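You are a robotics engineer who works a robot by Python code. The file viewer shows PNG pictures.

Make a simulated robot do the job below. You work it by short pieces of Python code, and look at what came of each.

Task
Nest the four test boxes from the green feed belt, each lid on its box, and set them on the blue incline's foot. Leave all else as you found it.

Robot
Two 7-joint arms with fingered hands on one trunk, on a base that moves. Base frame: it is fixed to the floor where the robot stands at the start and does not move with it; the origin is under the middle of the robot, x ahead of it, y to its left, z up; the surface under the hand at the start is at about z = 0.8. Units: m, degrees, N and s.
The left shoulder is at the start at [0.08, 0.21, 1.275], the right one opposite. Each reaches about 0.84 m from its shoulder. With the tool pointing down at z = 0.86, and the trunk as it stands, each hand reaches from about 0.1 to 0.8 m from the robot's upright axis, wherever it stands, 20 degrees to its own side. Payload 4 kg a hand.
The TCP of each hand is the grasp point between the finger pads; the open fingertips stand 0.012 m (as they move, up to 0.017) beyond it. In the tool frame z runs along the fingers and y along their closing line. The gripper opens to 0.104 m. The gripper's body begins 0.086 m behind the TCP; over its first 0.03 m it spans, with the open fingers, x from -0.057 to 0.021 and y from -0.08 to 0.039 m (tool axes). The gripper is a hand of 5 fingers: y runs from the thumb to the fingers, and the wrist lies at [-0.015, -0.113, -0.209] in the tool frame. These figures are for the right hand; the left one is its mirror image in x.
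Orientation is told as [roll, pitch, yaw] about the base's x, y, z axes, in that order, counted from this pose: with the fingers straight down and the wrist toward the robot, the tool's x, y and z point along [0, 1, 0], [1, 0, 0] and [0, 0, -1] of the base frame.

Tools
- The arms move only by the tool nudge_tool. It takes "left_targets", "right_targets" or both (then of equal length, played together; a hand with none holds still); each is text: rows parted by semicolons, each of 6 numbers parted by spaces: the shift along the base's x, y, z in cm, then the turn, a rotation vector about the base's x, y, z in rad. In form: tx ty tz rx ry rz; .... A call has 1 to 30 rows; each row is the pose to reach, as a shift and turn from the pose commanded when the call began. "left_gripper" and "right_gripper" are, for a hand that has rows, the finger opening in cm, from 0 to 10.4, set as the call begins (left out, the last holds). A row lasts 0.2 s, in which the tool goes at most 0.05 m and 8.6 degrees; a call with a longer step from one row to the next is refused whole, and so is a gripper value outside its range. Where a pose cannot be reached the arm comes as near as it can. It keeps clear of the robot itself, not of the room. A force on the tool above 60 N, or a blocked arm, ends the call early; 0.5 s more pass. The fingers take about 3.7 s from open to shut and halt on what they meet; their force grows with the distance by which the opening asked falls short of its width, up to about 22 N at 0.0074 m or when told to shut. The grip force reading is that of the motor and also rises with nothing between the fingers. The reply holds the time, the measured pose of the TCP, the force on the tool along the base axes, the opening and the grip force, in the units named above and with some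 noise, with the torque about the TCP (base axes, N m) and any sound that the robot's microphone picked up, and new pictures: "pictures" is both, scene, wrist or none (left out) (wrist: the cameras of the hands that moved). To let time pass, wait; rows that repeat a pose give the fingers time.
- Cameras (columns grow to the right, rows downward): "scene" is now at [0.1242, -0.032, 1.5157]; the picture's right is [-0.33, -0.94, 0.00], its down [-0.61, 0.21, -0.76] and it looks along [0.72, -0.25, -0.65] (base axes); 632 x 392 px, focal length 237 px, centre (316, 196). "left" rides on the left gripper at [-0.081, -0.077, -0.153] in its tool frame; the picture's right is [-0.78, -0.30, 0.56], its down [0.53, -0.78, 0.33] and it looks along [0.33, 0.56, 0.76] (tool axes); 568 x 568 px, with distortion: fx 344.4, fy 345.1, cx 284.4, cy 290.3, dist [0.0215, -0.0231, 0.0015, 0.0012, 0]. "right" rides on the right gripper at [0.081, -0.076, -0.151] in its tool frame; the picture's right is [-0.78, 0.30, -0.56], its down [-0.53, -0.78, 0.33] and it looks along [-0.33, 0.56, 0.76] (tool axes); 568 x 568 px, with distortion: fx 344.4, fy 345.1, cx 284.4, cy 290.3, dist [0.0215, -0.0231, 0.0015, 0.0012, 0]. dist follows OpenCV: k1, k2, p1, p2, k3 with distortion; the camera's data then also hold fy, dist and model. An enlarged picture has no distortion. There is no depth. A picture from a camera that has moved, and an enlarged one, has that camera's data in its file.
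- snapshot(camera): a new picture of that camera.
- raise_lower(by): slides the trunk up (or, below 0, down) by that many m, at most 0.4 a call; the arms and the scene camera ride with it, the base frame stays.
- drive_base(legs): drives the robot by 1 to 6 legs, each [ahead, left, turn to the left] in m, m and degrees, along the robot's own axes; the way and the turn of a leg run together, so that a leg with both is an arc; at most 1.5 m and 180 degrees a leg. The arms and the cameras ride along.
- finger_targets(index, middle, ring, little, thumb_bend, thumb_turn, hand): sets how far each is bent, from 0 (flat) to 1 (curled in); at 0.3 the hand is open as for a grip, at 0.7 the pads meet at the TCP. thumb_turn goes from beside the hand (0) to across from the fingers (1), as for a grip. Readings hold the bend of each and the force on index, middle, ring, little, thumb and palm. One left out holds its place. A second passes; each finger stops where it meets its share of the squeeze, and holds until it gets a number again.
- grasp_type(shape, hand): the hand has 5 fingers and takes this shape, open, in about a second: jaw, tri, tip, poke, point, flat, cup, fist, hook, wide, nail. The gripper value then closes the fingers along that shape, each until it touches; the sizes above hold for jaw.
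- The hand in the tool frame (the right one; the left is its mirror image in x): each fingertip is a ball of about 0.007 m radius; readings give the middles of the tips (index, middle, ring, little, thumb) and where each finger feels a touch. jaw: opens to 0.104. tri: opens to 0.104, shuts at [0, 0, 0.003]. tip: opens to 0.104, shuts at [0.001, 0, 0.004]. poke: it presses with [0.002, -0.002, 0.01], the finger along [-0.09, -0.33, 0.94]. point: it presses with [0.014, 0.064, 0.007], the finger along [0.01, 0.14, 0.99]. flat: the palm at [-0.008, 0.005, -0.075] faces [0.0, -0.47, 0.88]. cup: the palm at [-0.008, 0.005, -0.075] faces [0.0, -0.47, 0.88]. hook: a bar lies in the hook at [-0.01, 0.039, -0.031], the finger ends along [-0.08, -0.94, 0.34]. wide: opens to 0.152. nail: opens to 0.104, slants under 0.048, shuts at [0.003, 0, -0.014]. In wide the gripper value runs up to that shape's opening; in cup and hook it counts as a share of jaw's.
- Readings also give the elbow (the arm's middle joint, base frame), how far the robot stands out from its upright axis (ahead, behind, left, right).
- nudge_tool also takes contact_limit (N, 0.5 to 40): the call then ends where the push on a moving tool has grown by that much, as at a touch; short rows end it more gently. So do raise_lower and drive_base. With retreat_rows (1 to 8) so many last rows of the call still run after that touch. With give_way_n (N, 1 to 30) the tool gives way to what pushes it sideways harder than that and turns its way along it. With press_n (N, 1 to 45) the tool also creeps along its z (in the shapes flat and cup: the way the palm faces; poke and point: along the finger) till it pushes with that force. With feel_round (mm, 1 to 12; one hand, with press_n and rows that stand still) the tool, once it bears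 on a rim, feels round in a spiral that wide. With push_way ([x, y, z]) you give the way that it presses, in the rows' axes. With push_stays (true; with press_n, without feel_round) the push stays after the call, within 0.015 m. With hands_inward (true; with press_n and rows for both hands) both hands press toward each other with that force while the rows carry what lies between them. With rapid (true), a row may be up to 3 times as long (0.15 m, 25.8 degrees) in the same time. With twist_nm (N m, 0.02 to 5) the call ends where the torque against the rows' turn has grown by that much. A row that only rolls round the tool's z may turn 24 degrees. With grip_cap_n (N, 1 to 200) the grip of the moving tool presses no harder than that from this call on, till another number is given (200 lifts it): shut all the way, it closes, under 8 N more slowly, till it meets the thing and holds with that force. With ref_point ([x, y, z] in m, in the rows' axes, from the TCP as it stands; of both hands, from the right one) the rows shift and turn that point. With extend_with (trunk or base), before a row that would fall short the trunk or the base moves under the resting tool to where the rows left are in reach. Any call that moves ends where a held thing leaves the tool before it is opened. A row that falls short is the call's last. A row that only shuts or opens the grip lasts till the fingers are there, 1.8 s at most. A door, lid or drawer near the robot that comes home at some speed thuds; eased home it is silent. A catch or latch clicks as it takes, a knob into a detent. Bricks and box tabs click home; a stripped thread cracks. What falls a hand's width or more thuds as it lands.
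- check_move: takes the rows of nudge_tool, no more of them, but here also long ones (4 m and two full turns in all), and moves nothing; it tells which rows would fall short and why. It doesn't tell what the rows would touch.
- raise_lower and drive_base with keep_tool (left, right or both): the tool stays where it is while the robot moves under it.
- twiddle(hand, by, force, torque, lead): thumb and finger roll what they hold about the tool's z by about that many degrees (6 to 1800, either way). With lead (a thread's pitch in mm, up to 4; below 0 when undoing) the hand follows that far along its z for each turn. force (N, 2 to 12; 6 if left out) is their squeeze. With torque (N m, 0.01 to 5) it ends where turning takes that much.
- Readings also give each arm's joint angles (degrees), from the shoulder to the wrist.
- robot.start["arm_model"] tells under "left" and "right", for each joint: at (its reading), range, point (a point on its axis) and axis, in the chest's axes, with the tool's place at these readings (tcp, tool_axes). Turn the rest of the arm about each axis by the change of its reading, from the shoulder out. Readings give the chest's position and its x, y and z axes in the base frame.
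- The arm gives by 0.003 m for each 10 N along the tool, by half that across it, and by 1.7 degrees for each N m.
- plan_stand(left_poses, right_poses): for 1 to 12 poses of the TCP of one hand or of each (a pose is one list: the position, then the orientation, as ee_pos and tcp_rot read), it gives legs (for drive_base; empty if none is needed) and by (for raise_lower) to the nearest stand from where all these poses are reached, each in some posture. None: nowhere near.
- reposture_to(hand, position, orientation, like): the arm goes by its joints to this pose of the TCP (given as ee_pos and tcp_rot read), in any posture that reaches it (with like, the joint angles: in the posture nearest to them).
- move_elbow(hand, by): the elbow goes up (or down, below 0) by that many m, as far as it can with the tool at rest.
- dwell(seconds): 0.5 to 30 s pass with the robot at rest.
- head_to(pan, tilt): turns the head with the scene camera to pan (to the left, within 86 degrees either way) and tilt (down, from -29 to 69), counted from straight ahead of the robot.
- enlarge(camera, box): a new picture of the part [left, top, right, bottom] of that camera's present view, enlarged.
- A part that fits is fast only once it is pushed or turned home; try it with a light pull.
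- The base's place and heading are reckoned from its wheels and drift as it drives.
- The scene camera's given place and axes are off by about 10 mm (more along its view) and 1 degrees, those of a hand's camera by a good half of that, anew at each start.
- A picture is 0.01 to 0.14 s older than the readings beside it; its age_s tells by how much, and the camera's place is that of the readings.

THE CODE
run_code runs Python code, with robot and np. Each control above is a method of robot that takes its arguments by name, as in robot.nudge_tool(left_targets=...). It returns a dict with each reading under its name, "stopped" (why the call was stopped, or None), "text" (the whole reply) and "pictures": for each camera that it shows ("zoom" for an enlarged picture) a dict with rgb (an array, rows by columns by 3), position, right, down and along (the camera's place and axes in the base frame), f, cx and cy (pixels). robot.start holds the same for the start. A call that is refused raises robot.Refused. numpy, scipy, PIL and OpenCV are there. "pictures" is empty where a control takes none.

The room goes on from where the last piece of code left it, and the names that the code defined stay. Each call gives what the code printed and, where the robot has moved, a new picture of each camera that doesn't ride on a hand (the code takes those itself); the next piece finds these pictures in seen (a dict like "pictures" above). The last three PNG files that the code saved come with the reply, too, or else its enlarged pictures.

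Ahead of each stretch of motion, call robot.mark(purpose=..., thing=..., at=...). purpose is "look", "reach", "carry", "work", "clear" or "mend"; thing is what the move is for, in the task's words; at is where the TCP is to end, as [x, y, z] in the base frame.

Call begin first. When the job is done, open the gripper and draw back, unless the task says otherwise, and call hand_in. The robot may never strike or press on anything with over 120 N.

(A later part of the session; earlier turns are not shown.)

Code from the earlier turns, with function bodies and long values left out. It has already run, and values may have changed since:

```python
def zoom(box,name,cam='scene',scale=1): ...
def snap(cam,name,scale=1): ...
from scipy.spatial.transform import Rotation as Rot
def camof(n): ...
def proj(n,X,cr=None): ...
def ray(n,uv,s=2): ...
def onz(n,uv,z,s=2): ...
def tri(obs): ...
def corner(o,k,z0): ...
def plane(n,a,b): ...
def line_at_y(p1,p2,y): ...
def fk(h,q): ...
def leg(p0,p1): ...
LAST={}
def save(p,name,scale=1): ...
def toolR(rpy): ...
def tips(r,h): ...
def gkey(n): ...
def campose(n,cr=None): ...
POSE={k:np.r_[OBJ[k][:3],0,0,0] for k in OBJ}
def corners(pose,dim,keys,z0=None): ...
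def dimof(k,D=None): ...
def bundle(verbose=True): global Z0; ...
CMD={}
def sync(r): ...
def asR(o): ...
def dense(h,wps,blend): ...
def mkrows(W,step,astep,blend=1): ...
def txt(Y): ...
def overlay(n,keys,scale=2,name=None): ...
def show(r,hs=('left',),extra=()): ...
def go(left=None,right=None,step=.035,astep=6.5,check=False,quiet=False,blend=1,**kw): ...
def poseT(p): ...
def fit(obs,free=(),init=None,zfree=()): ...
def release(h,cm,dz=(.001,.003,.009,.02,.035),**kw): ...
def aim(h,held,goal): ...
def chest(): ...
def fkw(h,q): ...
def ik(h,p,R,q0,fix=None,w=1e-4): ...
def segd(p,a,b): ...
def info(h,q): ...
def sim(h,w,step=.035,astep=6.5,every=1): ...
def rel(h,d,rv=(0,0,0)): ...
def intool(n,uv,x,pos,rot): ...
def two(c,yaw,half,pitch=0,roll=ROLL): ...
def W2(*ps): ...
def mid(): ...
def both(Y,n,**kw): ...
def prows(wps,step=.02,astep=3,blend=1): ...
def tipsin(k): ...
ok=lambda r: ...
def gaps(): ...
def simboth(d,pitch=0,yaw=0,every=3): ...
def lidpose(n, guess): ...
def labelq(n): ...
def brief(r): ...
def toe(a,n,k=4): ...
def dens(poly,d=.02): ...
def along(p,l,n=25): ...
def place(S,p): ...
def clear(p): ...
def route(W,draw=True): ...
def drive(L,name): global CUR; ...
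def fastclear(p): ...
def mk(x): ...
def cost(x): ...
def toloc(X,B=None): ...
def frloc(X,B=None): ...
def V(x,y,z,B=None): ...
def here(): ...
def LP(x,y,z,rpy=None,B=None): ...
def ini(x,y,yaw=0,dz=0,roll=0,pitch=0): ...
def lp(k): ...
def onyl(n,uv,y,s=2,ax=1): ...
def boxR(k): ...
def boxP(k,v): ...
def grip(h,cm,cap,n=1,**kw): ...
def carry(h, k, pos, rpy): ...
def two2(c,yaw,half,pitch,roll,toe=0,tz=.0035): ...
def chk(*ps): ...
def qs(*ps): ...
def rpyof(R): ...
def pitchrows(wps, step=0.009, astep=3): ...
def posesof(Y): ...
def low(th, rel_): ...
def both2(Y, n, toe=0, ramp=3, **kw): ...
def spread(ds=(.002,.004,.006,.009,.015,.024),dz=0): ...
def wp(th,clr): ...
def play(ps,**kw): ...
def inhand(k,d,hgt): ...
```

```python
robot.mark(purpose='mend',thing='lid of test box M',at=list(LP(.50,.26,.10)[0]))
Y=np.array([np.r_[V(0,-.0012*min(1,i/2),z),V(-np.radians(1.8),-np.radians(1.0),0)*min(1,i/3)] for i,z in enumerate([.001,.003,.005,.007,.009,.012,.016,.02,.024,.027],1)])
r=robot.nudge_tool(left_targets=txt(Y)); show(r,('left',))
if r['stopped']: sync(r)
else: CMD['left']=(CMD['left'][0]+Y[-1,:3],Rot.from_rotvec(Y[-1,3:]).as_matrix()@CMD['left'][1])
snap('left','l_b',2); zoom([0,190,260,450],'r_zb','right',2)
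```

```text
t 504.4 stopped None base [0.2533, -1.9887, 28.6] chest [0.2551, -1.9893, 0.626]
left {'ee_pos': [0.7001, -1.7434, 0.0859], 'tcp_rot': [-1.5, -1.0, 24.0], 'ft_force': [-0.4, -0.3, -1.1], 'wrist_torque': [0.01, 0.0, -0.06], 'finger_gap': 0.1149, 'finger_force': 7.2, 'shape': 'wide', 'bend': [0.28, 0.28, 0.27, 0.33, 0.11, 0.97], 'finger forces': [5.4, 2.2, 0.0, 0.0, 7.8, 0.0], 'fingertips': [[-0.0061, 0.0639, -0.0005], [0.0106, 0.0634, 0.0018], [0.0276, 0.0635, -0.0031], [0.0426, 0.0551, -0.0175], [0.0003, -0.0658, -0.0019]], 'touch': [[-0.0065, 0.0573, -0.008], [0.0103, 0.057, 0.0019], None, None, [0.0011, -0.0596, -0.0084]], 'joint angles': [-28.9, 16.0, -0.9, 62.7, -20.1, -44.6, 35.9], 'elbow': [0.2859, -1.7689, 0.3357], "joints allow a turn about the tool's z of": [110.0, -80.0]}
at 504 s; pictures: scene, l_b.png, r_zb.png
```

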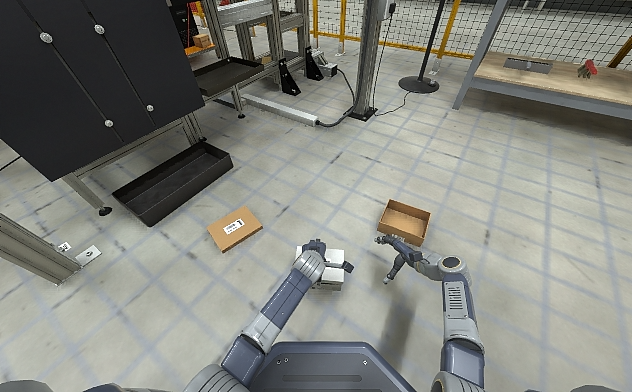

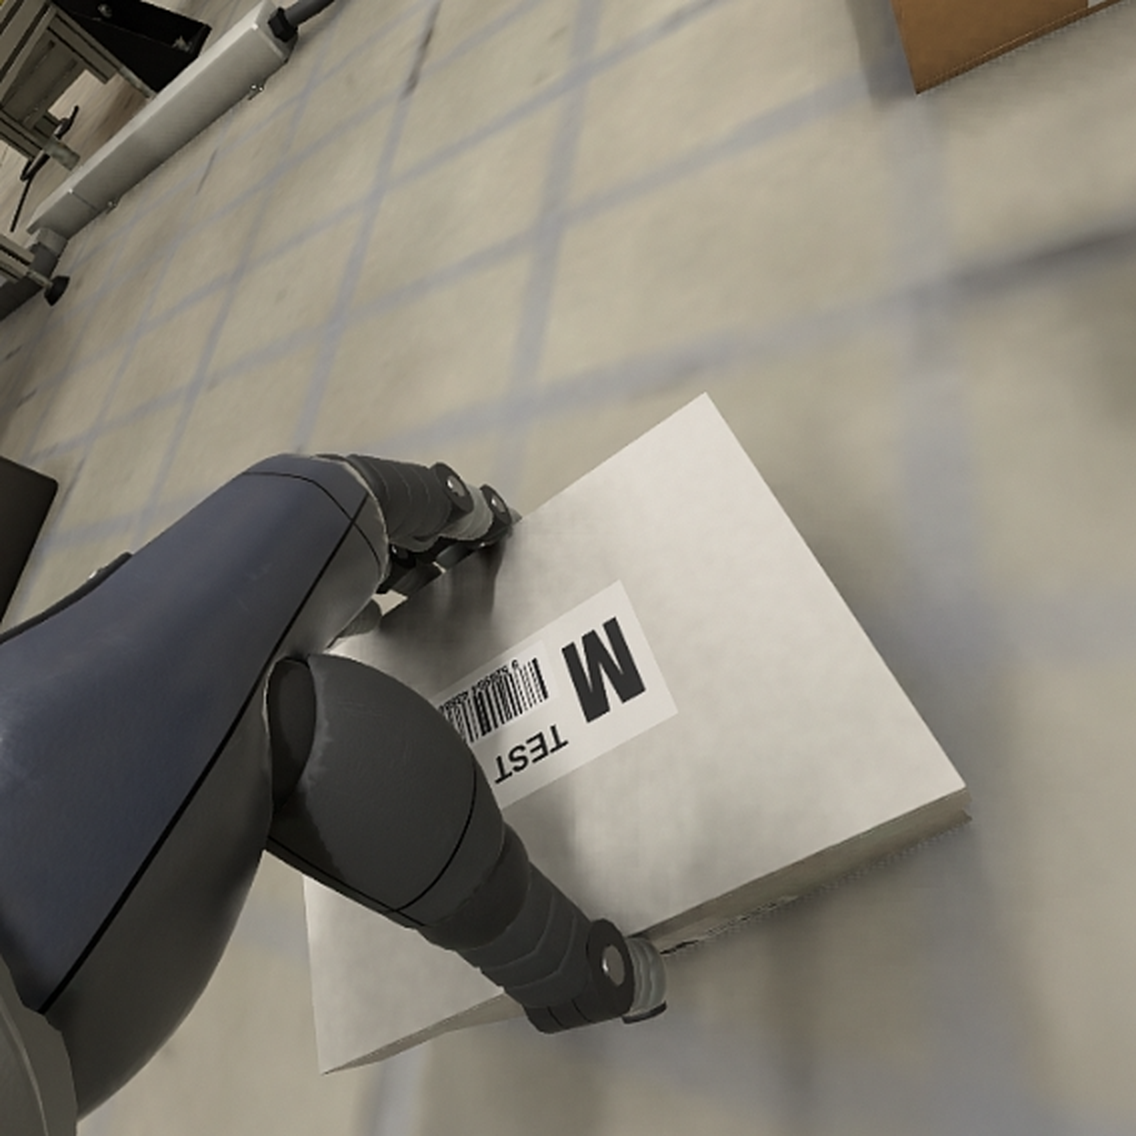

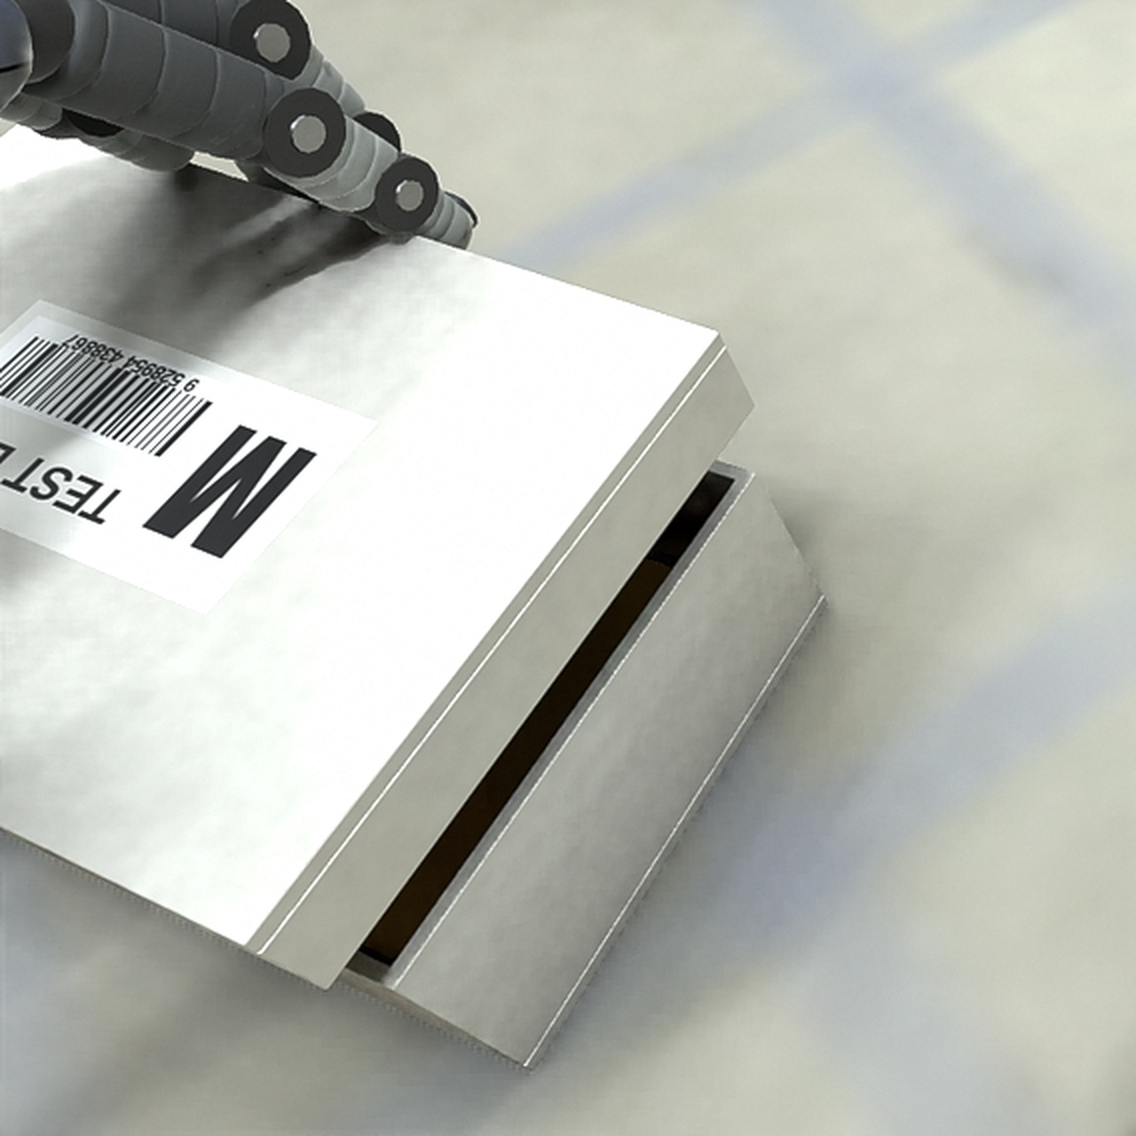

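```python
fit({'Ml_h':{'l_b':{'tFR':(705,393),'tNR':(965,785),'tNL':(322,1074)},'r_zb':{'tFR':(717,331),'tNR':(245,945),'bNR':(326,991),'bFR':(755,405)}},
     'M_v':{'r_zb':{'tFR':(753,472),'tNR':(388,991),'bNR':(530,1071),'bFR':(828,603)}}},free=['Ml_h'],init={'Ml_h':ini(.51,0,-4,.07),'M_v':ini(.507,.004,-4.6)})
lp('Ml_h');lp('M_v')
LIDH=(CMD['left'][1].T@(boxP('Ml_h',[0,0,0])-CMD['left'][0]),CMD['left'][1].T@boxR('Ml_h')); print(LIDH)
w=[rel('left',V(0,.03,.012)),rel('left',V(-.01,.27,.02))]
sim('left',w,.018,4,3)
r=go(left=w,step=.018,astep=4)
snap('right','r_c',2); zoom([285,240,365,305],'z_c','scene',2)
```

```text
[('Ml_h', 'l_b', 0.7), ('Ml_h', 'r_zb', 2.3), ('M_v', 'r_zb', 1.5)]
Ml_h [ 0.6968 -1.7404  0.0709] rpy [ 1.32 -0.09 23.93] sd [0.0007 0.0006 0.0006] [0.28 0.26 0.13]
M_v [ 0.6966 -1.7411  0.    ] rpy [-0.02 -0.01 24.11] sd [0.0007 0.0007 0.0002] [0.06 0.06 0.22]
Ml_h local [0.5083 0.0056 0.0709] roll,pitch,yaw [ 1.32 -0.09 -4.67]
M_v local [0.5077 0.0051 0.    ] roll,pitch,yaw [-0.02 -0.01 -4.49]
(array([ 0.0053, -0.0031,  0.0145]), array([[-0.0003,  0.9986, -0.0529],
       [ 0.9998,  0.0013,  0.0183],
       [ 0.0184, -0.0529, -0.9984]]))
0 [-28.  16.  -1.  63. -19. -44.  35.] 0.0 {'elbow': array([ 0.285, -1.767,  0.332]), 'tcp': array([ 0.7  , -1.74 ,  0.087]), 'cam_fore': np.float64(0.117), 'tilt': np.float64(2.0)}
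3 [-23.  12.   1.  70. -13. -45.  24.] 0.0 {'elbow': array([ 0.264, -1.764,  0.328]), 'tcp': array([ 0.677, -1.701,  0.098]), 'cam_fore': np.float64(0.117), 'tilt': np.float64(2.0)}
6 [-17.   8.   4.  74.  -6. -45.  12.] 0.0 {'elbow': array([ 0.245, -1.764,  0.326]), 'tcp': array([ 0.651, -1.657,  0.1  ]), 'cam_fore': np.float64(0.117), 'tilt': np.float64(2.0)}
9 [-12.   6.   8.  77.   2. -45.  -1.] 0.0 {'elbow': array([ 0.235, -1.766,  0.326]), 'tcp': array([ 0.625, -1.614,  0.102]), 'cam_fore': np.float64(0.117), 'tilt': np.float64(2.0)}
12 [ -6.   6.  11.  77.   9. -46. -14.] 0.0 {'elbow': array([ 0.234, -1.767,  0.326]), 'tcp': array([ 0.598, -1.57 ,  0.103]), 'cam_fore': np.float64(0.117), 'tilt': np.float64(2.0)}
15 [  1.   7.  15.  77.  16. -49. -27.] 0.0 {'elbow': array([ 0.24 , -1.763,  0.326]), 'tcp': array([ 0.572, -1.526,  0.105]), 'cam_fore': np.float64(0.117), 'tilt': np.float64(2.0)}
17 [  2.   8.  17.  76.  18. -50. -31.] 0.0 {'elbow': array([ 0.244, -1.761,  0.326]), 'tcp': array([ 0.563, -1.511,  0.106]), 'cam_fore': np.float64(0.117), 'tilt': np.float64(2.0)}
t 508.4 stopped None base [0.2533, -1.9887, 28.6] chest [0.2548, -1.989, 0.626]
left {'ee_pos': [0.5643, -1.5125, 0.1071], 'tcp_rot': [-1.5, -1.1, 24.0], 'ft_force': [0.4, 0.3, -0.4], 'wrist_torque': [0.05, 0.0, 0.03], 'finger_gap': 0.114, 'finger_force': 6.7, 'shape': 'wide', 'bend': [0.27, 0.28, 0.27, 0.33, 0.11, 0.97], 'finger forces': [5.4, 2.4, 0.0, 0.0, 7.9, 0.0], 'fingertips': [[-0.0061, 0.0639, -0.0005], [0.0106, 0.0634, 0.0018], [0.0267, 0.0656, -0.0031], [0.0426, 0.0551, -0.0175], [0.0003, -0.0658, -0.0019]], 'touch': [[-0.007, 0.0572, -0.0071], [0.0106, 0.0577, 0.0013], None, None, [-0.0001, -0.0583, -0.0077]], 'joint angles': [2.8, 7.5, 15.7, 76.4, 17.8, -49.8, -30.4], 'elbow': [0.243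, -1.7606, 0.3273], "joints allow a turn about the tool's z of": [110.0, -160.0]}
at 508 s; pictures: scene, r_c.png, z_c.png
```

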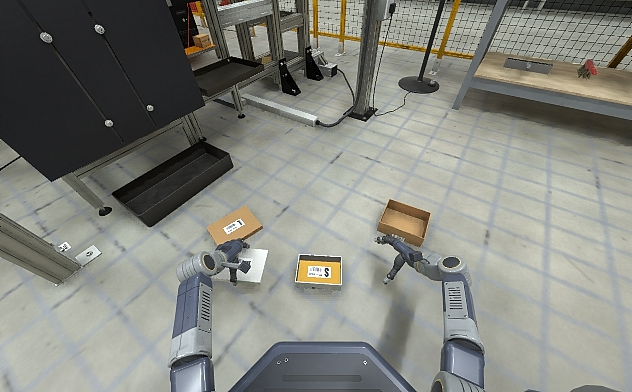

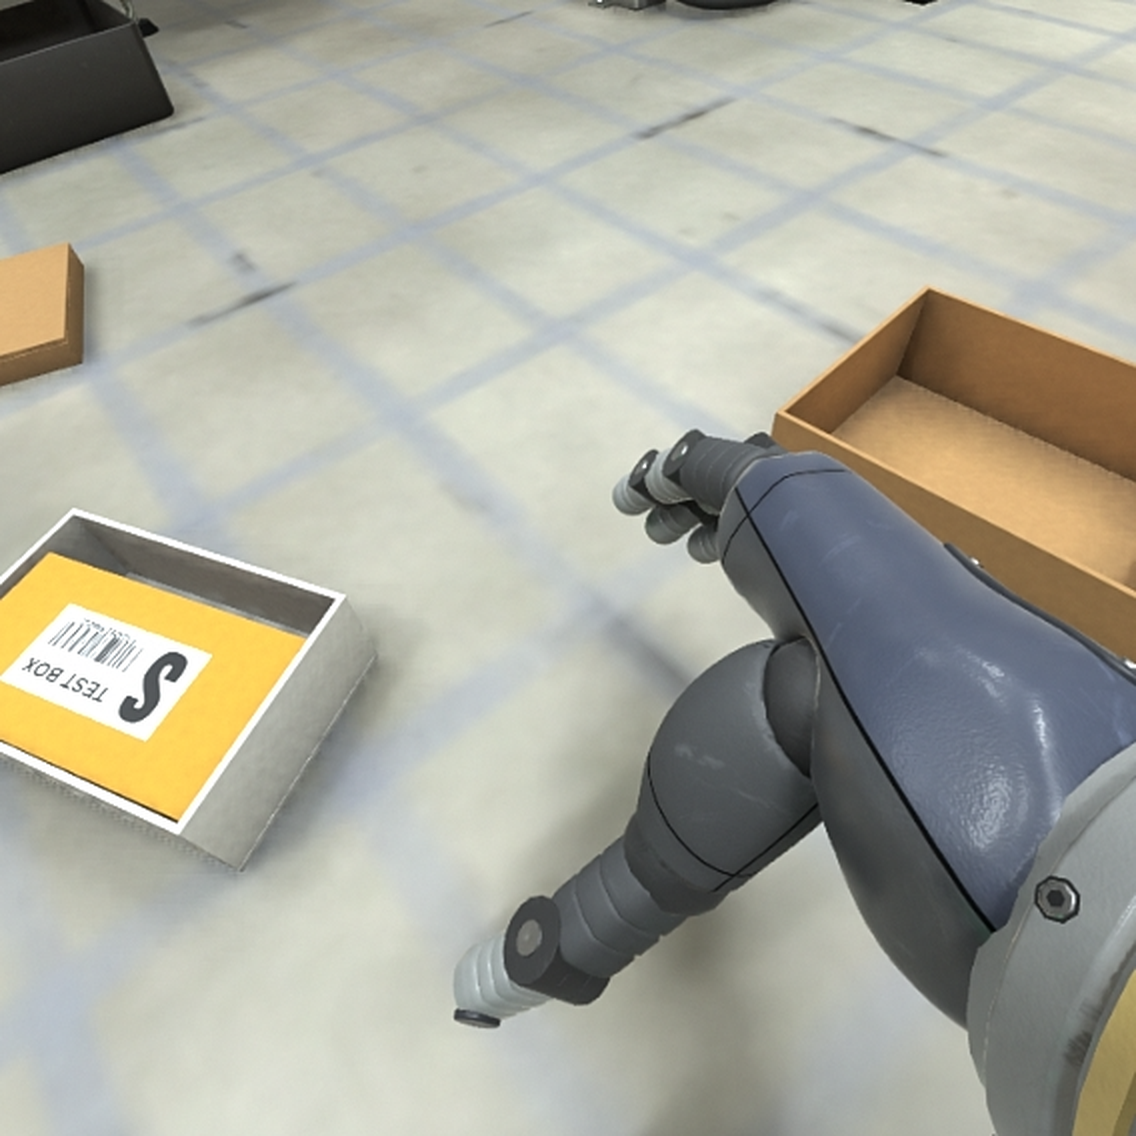

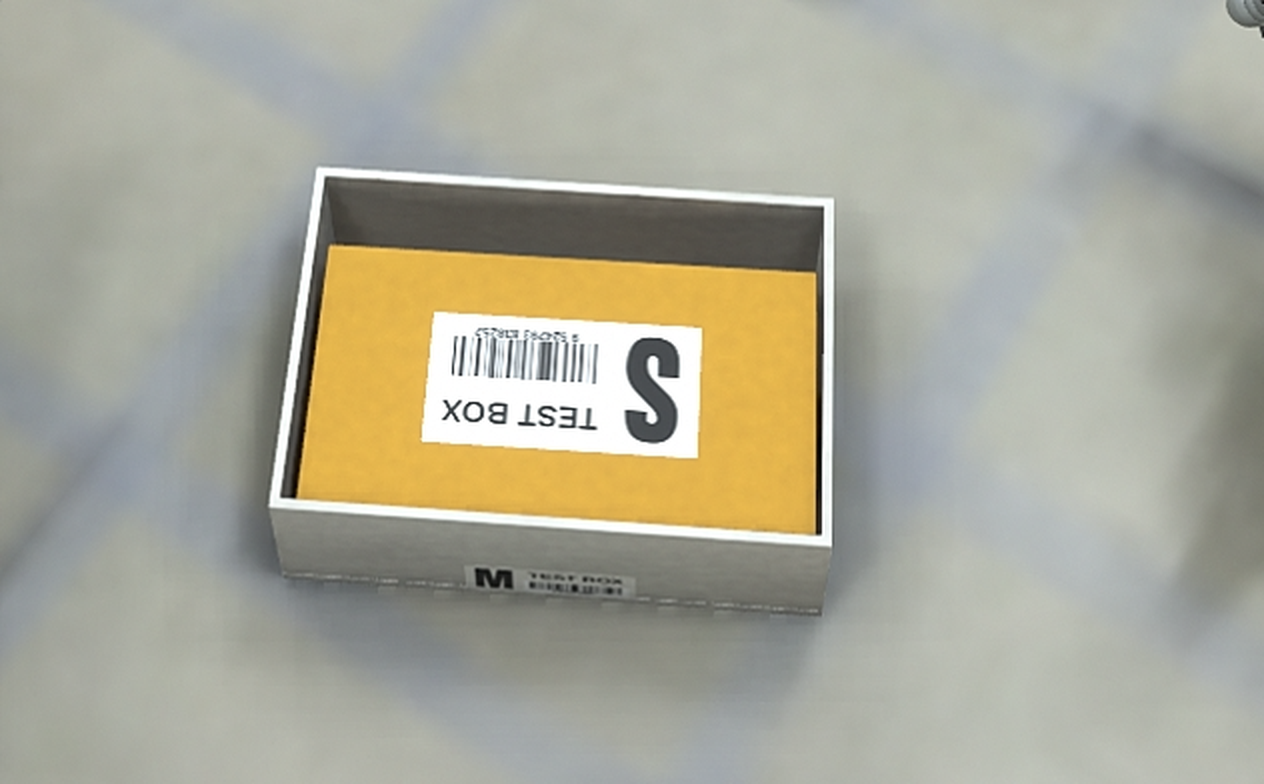

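```python
fit({'M_v':{'r_zb':{'tFR':(753,472),'tNR':(388,991),'bNR':(530,1071),'bFR':(828,603)},'r_c':{'tFL':(73,508),'tFR':(347,594),'tNR':(180,834)},'z_c':{'tFL':(317,167),'tFR':(834,198),'tNR':(832,547),'tNL':(269,506)}}})
lp('M_v')
for nm,a,b in [('lab FL',(434,311),(68,604)),('lab FR',(702,327),(211,654)),('lab NR',(698,458),(147,741)),('S FL',(330,245),(50,552)),('M FL',(317,167),(73,508)),('M FR',(834,198),(347,594)),('M NR',(832,547),(180,834))]:
    X,e=tri([('z_c',a,2),('r_c',b,2)]); print(nm,toloc(X,here()).round(4),e)
print(toloc(onz('z_c',(565,383),.046),here()))
print(tips(r,'left'), r['right_fingertips'])
```

```text
[('M_v', 'r_zb', 2.2), ('M_v', 'r_c', 3.2), ('M_v', 'z_c', 0.8)]
M_v [ 0.696  -1.7414  0.    ] rpy [-0.04 -0.01 24.25] sd [0.0008 0.0008 0.0002] [0.06 0.06 0.11]
M_v local [0.5071 0.0052 0.    ] roll,pitch,yaw [-0.04 -0.01 -4.35]
lab FL [0.5193 0.0434 0.0485] [array([0.1, 1.2]), array([ 0.2, -0.8])]
lab FR [ 0.5141 -0.0364  0.0488] [array([-0. , -0.3]), array([-0. ,  0.2])]
lab NR [ 0.4746 -0.0338  0.0472] [array([0. , 0.1]), array([ 0. , -0.1])]
S FL [0.5421 0.0757 0.0471] [array([-0., -0.]), array([-0.,  0.])]
M FL [0.5667 0.0807 0.0505] [array([-0.,  0.]), array([ 0., -0.])]
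M FR [ 0.5554 -0.0783  0.0502] [array([-0., -1.]), array([-0.2,  0.7])]
M NR [ 0.4479 -0.0702  0.0494] [array([-0.3, -0.9]), array([-0.1,  0.7])]
[0.4981 0.0044 0.046 ]
[[ 0.6251 -1.4921  0.109 ]
 [ 0.618  -1.4771  0.1062]
 [ 0.6133 -1.4614  0.1108]
 [ 0.5968 -1.4509  0.1245]
 [ 0.504  -1.539   0.1077]] [[0.0065, 0.0744, -0.007], [-0.0111, 0.0736, -0.0053], [-0.0266, 0.0751, -0.0093], [-0.0435, 0.0702, -0.0293], [0.0, -0.0733, -0.0069]]
at 508 s; pictures: none, as the robot has not moved
```

```python
zoom([0,245,195,440],'r_zc','right',2)
```

```text
at 508 s; pictures: r_zc.png
```

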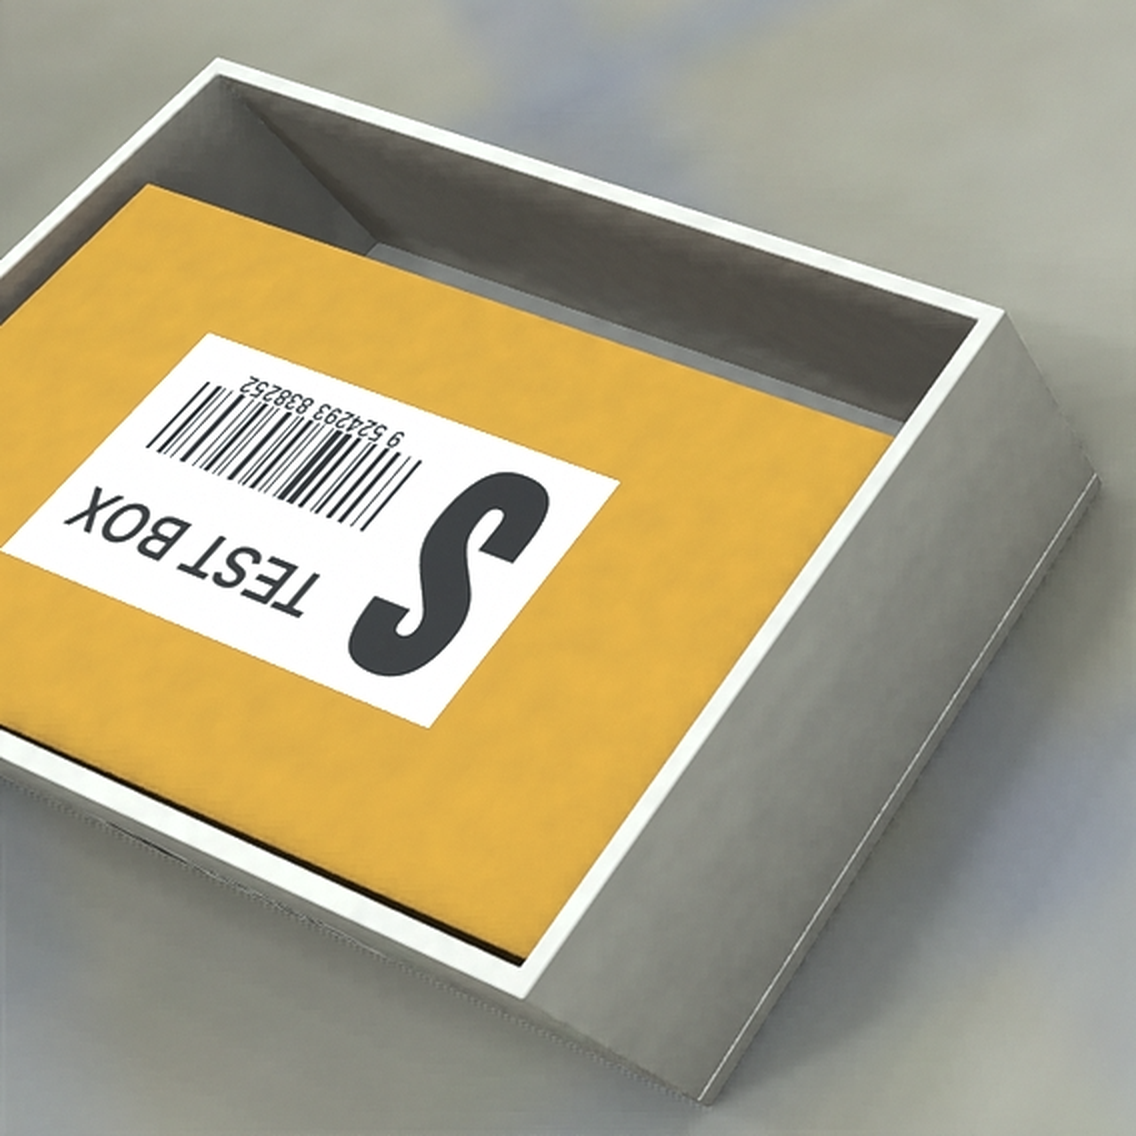

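```python
for nm,a,b in [('lab FL',(434,311),(209,333)),('lab FR',(702,327),(620,481)),('lab NR',(698,458),(429,728)),('lab NL',(422,441),(0,549)),('S FL',(330,245),(148,183)),('M FL',(317,167),(217,57)),('M FR',(834,198),(1004,309)),('M NR',(832,547),(524,998))]:
    X,e=tri([('z_c',a,2),('r_zc',b,2)]); print(nm,toloc(X,here()).round(4),e)
for z in (.05,.044,.04,.036):
  for pit in (0,):
    p={'right':LP(.509,.004,z,[0,pit,-4.35])}
    print(z,pit,chk({'right':LP(.509,-.03,.10,[0,pit,-4.35])},p)); qs(p)
```

```text
lab FL [0.52   0.0434 0.0476] [array([0.1, 0.7]), array([ 0.4, -1.3])]
lab FR [ 0.5143 -0.0364  0.0481] [array([0. , 0.1]), array([ 0.1, -0.2])]
lab NR [ 0.4744 -0.0337  0.0477] [array([-0. , -0.2]), array([-0.1,  0.4])]
lab NL [0.4799 0.0459 0.0477] [array([-0. , -0.3]), array([-0.1,  0.5])]
S FL [0.542  0.0757 0.0474] [array([-0., -0.]), array([-0.,  0.])]
M FL [0.5667 0.0808 0.0503] [array([-0. ,  0.2]), array([ 0.1, -0.3])]
M FR [ 0.5546 -0.0782  0.0511] [array([0., 0.]), array([ 0. , -0.1])]
M NR [ 0.4477 -0.0701  0.05  ] [array([-0.3, -0.8]), array([-0.2,  2. ])]
0.05 0 ['every row is in reach']
right [-22.  22. -20.  50. -26. -47.  61.] 0.0 elbow [ 0.17 -0.18  0.34] wrist [ 0.39 -0.    0.26] 0.117
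0.044 0 ['every row is in reach']
right [-22.  22. -20.  48. -26. -46.  62.] 0.0 elbow [ 0.17 -0.18  0.34] wrist [ 0.39 -0.    0.25] 0.117
0.04 0 ['every row is in reach']
right [-22.  22. -21.  47. -27. -45.  63.] 0.0 elbow [ 0.17 -0.18  0.34] wrist [ 0.39 -0.    0.25] 0.117
0.036 0 ['every row is in reach']
right [-22.  23. -21.  46. -27. -44.  63.] 0.0 elbow [ 0.17 -0.18  0.34] wrist [ 0.39 -0.    0.25] 0.117
at 508 s; pictures: scene
```

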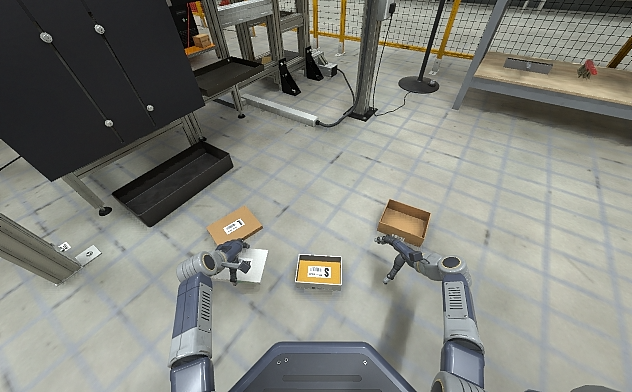

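```python
tgt=LP(.5085,.0045,.0415,[0,0,-4.35])
robot.mark(purpose='mend',thing='test box M',at=list(tgt[0]))
r=go(right=[LP(.509,-.025,.092,[4,0,-4]),LP(.5085,.0045,.07,[0,0,-4.35]),tgt],step=.028,astep=6)
print(toloc(r['right_ee_pos'],here()),[toloc(t,here()).round(4) for t in tips(r,'right')])
snap('right','r_d',2)
```

```text
t 511.0 stopped None base [0.2533, -1.9887, 28.6] chest [0.2543, -1.9879, 0.6271]
right {'ee_pos': [0.6972, -1.7414, 0.0431], 'tcp_rot': [0.1, 0.0, 24.6], 'ft_force': [0.2, 0.8, 0.4], 'wrist_torque': [0.0, 0.0, -0.01], 'finger_gap': 0.133, 'finger_force': 0.0, 'shape': 'wide', 'bend': [0.21, 0.22, 0.2, 0.12, 0.0, 1.0], 'finger forces': [0.0, 0.0, 0.0, 0.0, 0.0, 0.0], 'fingertips': [[0.0065, 0.0744, -0.007], [-0.0111, 0.0736, -0.0053], [-0.0266, 0.0751, -0.0093], [-0.0435, 0.0702, -0.0293], [0.0, -0.0733, -0.0069]], 'joint angles': [-22.5, 21.6, -19.3, 48.6, -27.0, -45.2, 61.3], 'elbow': [0.4879, -2.0663, 0.3408], "joints allow a turn about the tool's z of": [50.0, -100.0]}
[0.5081 0.0046 0.0431] [array([0.5828, 0.0059, 0.0501]), array([ 0.5808, -0.0116,  0.0484]), array([ 0.5812, -0.0272,  0.0524]), array([ 0.5751, -0.0437,  0.0723]), array([0.435 , 0.0097, 0.05  ])]
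at 511 s; pictures: scene, r_d.png
```

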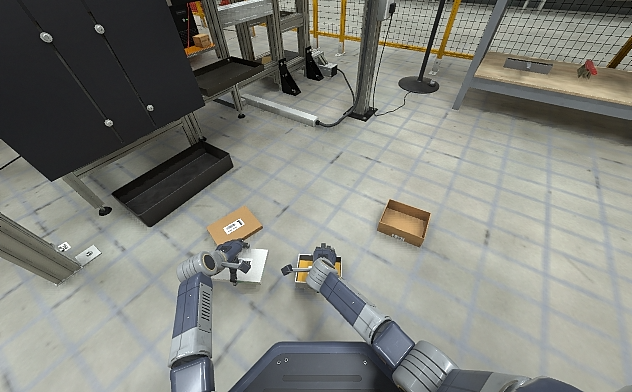

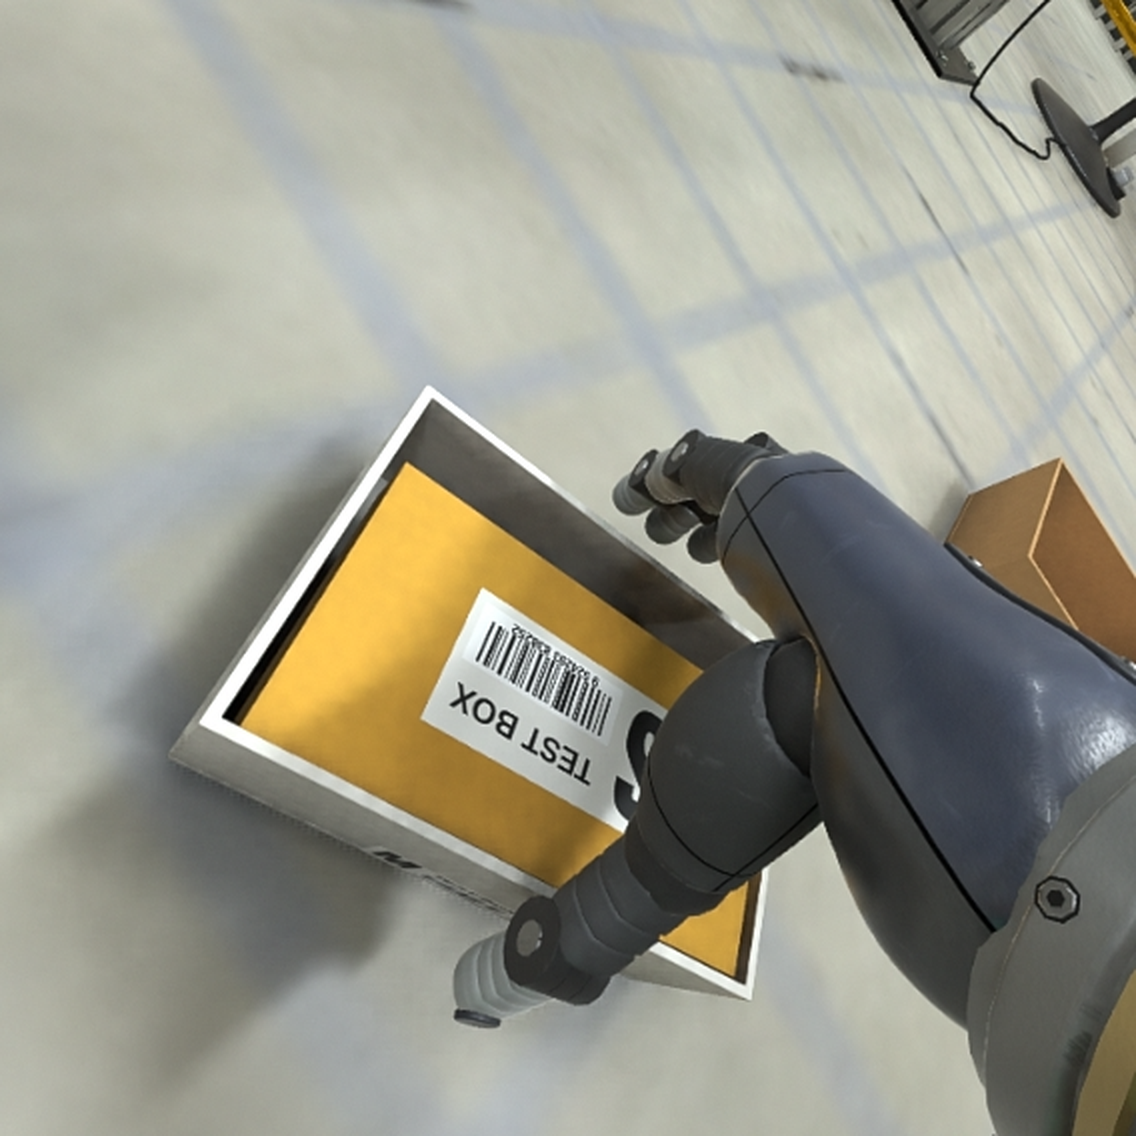

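```python
POSE['M_w']=POSE['M_v'].copy()
fit({'M_w':{'r_d':{'tFL':(429,386),'tNL':(198,721),'tNR':(751,999),'bNL':(169,757)}}},free=['M_w']); lp('M_w')
Y=np.zeros((3,6)); Y[:,2]=[-.002,-.0028,-.003]
r=robot.nudge_tool(right_targets=txt(Y),right_gripper=9.2,grip_cap_n=9); show(r,('right',)); CMD['right']=rel('right',[0,0,-.003])
snap('right','r_e',2)
```

```text
[('M_w', 'r_d', 1.7)]
M_w [ 0.6973 -1.7419 -0.0017] rpy [-0.54 -0.   24.21] sd [0.0009 0.0008 0.0008] [0.31 0.34 0.16]
M_w local [ 0.5079  0.0041 -0.0017] roll,pitch,yaw [-0.54 -0.   -4.39]
t 512.1 stopped None base [0.2533, -1.9887, 28.6] chest [0.254, -1.988, 0.6272]
right {'ee_pos': [0.6973, -1.7422, 0.0402], 'tcp_rot': [0.2, 0.1, 24.7], 'ft_force': [-2.1, -0.7, 4.1], 'wrist_torque': [-0.01, 0.07, 0.04], 'finger_gap': 0.1075, 'finger_force': 7.6, 'shape': 'wide', 'bend': [0.29, 0.29, 0.3, 0.33, 0.21, 0.97], 'finger forces': [3.5, 0.5, 2.1, 0.0, 8.8, 0.1], 'fingertips': [[0.0056, 0.0624, 0.0012], [-0.011, 0.0611, 0.0018], [-0.0272, 0.0596, -0.0002], [-0.0435, 0.054, -0.0172], [-0.0003, -0.0617, 0.0016]], 'touch': [[0.006, 0.0554, -0.0109], [-0.011, 0.0539, 0.0029], [-0.0264, 0.0538, 0.0], None, [0.0004, -0.0519, -0.0112]], 'joint angles': [-22.5, 21.7, -19.3, 48.1, -26.9, -44.8, 61.4], 'elbow': [0.4867, -2.0672, 0.3408], "joints allow a turn about the tool's z of": [50.0, -100.0]}
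at 512 s; pictures: scene, r_e.png
```

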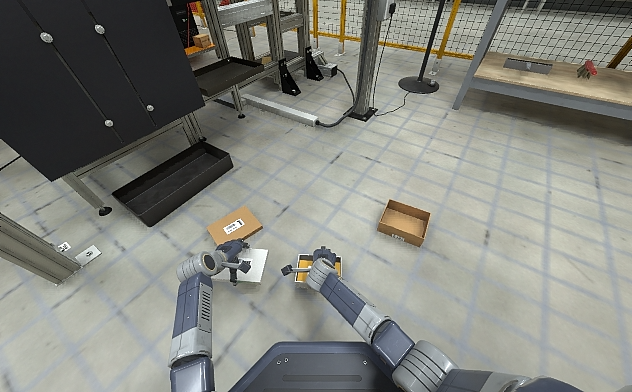

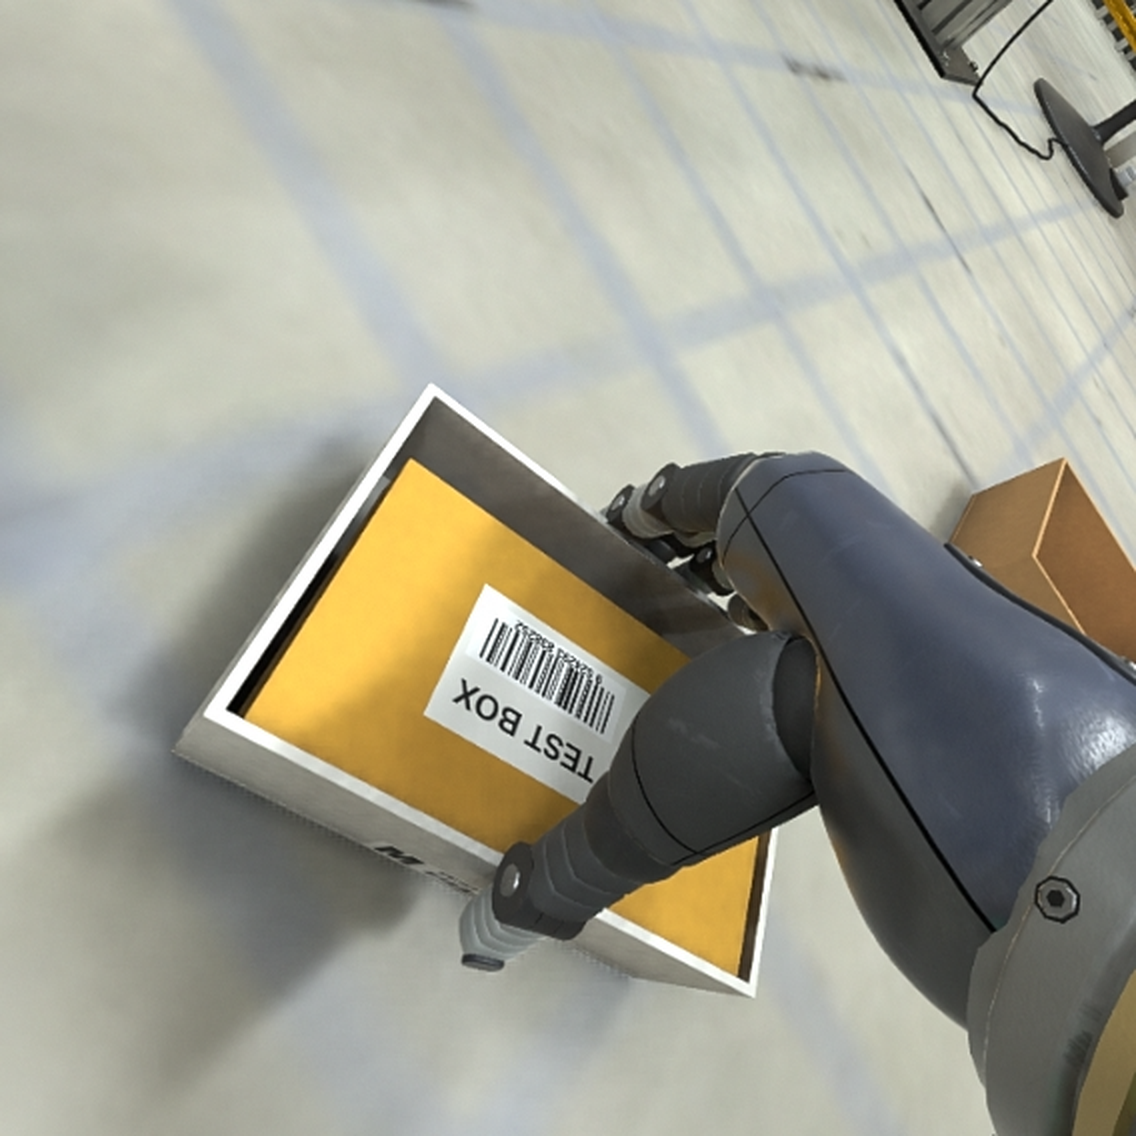

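```python
Y=np.zeros((7,6)); Y[:,2]=[.001,.003,.006,.010,.015,.019,.021]
r=robot.nudge_tool(right_targets=txt(Y)); show(r,('right',))
if r['stopped']: sync(r)
else: CMD['right']=rel('right',Y[-1,:3])
print(r['left_finger forces'])
snap('right','r_f',2); zoom([270,230,370,305],'z_f','scene',2)
```

```text
t 513.8 stopped None base [0.2533, -1.9886, 28.6] chest [0.2544, -1.9878, 0.6271]
right {'ee_pos': [0.6988, -1.741, 0.0607], 'tcp_rot': [0.2, 0.0, 24.6], 'ft_force': [-0.4, 0.1, -1.1], 'wrist_torque': [0.0, -0.01, 0.0], 'finger_gap': 0.1064, 'finger_force': 8.9, 'shape': 'wide', 'bend': [0.3, 0.29, 0.3, 0.33, 0.19, 0.97], 'finger forces': [5.8, 1.5, 3.1, 0.0, 9.4, 0.1], 'fingertips': [[0.0054, 0.0606, 0.0008], [-0.0108, 0.0598, 0.0031], [-0.0269, 0.059, -0.0004], [-0.0431, 0.0547, -0.0175], [0.0002, -0.0615, 0.0016]], 'touch': [[0.006, 0.0551, -0.0105], [-0.011, 0.0548, 0.0033], [-0.0274, 0.054, 0.0002], None, [0.0011, -0.0524, -0.0092]], 'joint angles': [-22.0, 20.7, -19.0, 53.2, -25.6, -48.3, 58.5], 'elbow': [0.4841, -2.0722, 0.3376], "joints allow a turn about the tool's z of": [60.0, -100.0]}
[5.5, 1.6, 0.1, 0.0, 7.2, 0.0]
at 514 s; pictures: scene, r_f.png, z_f.png
```

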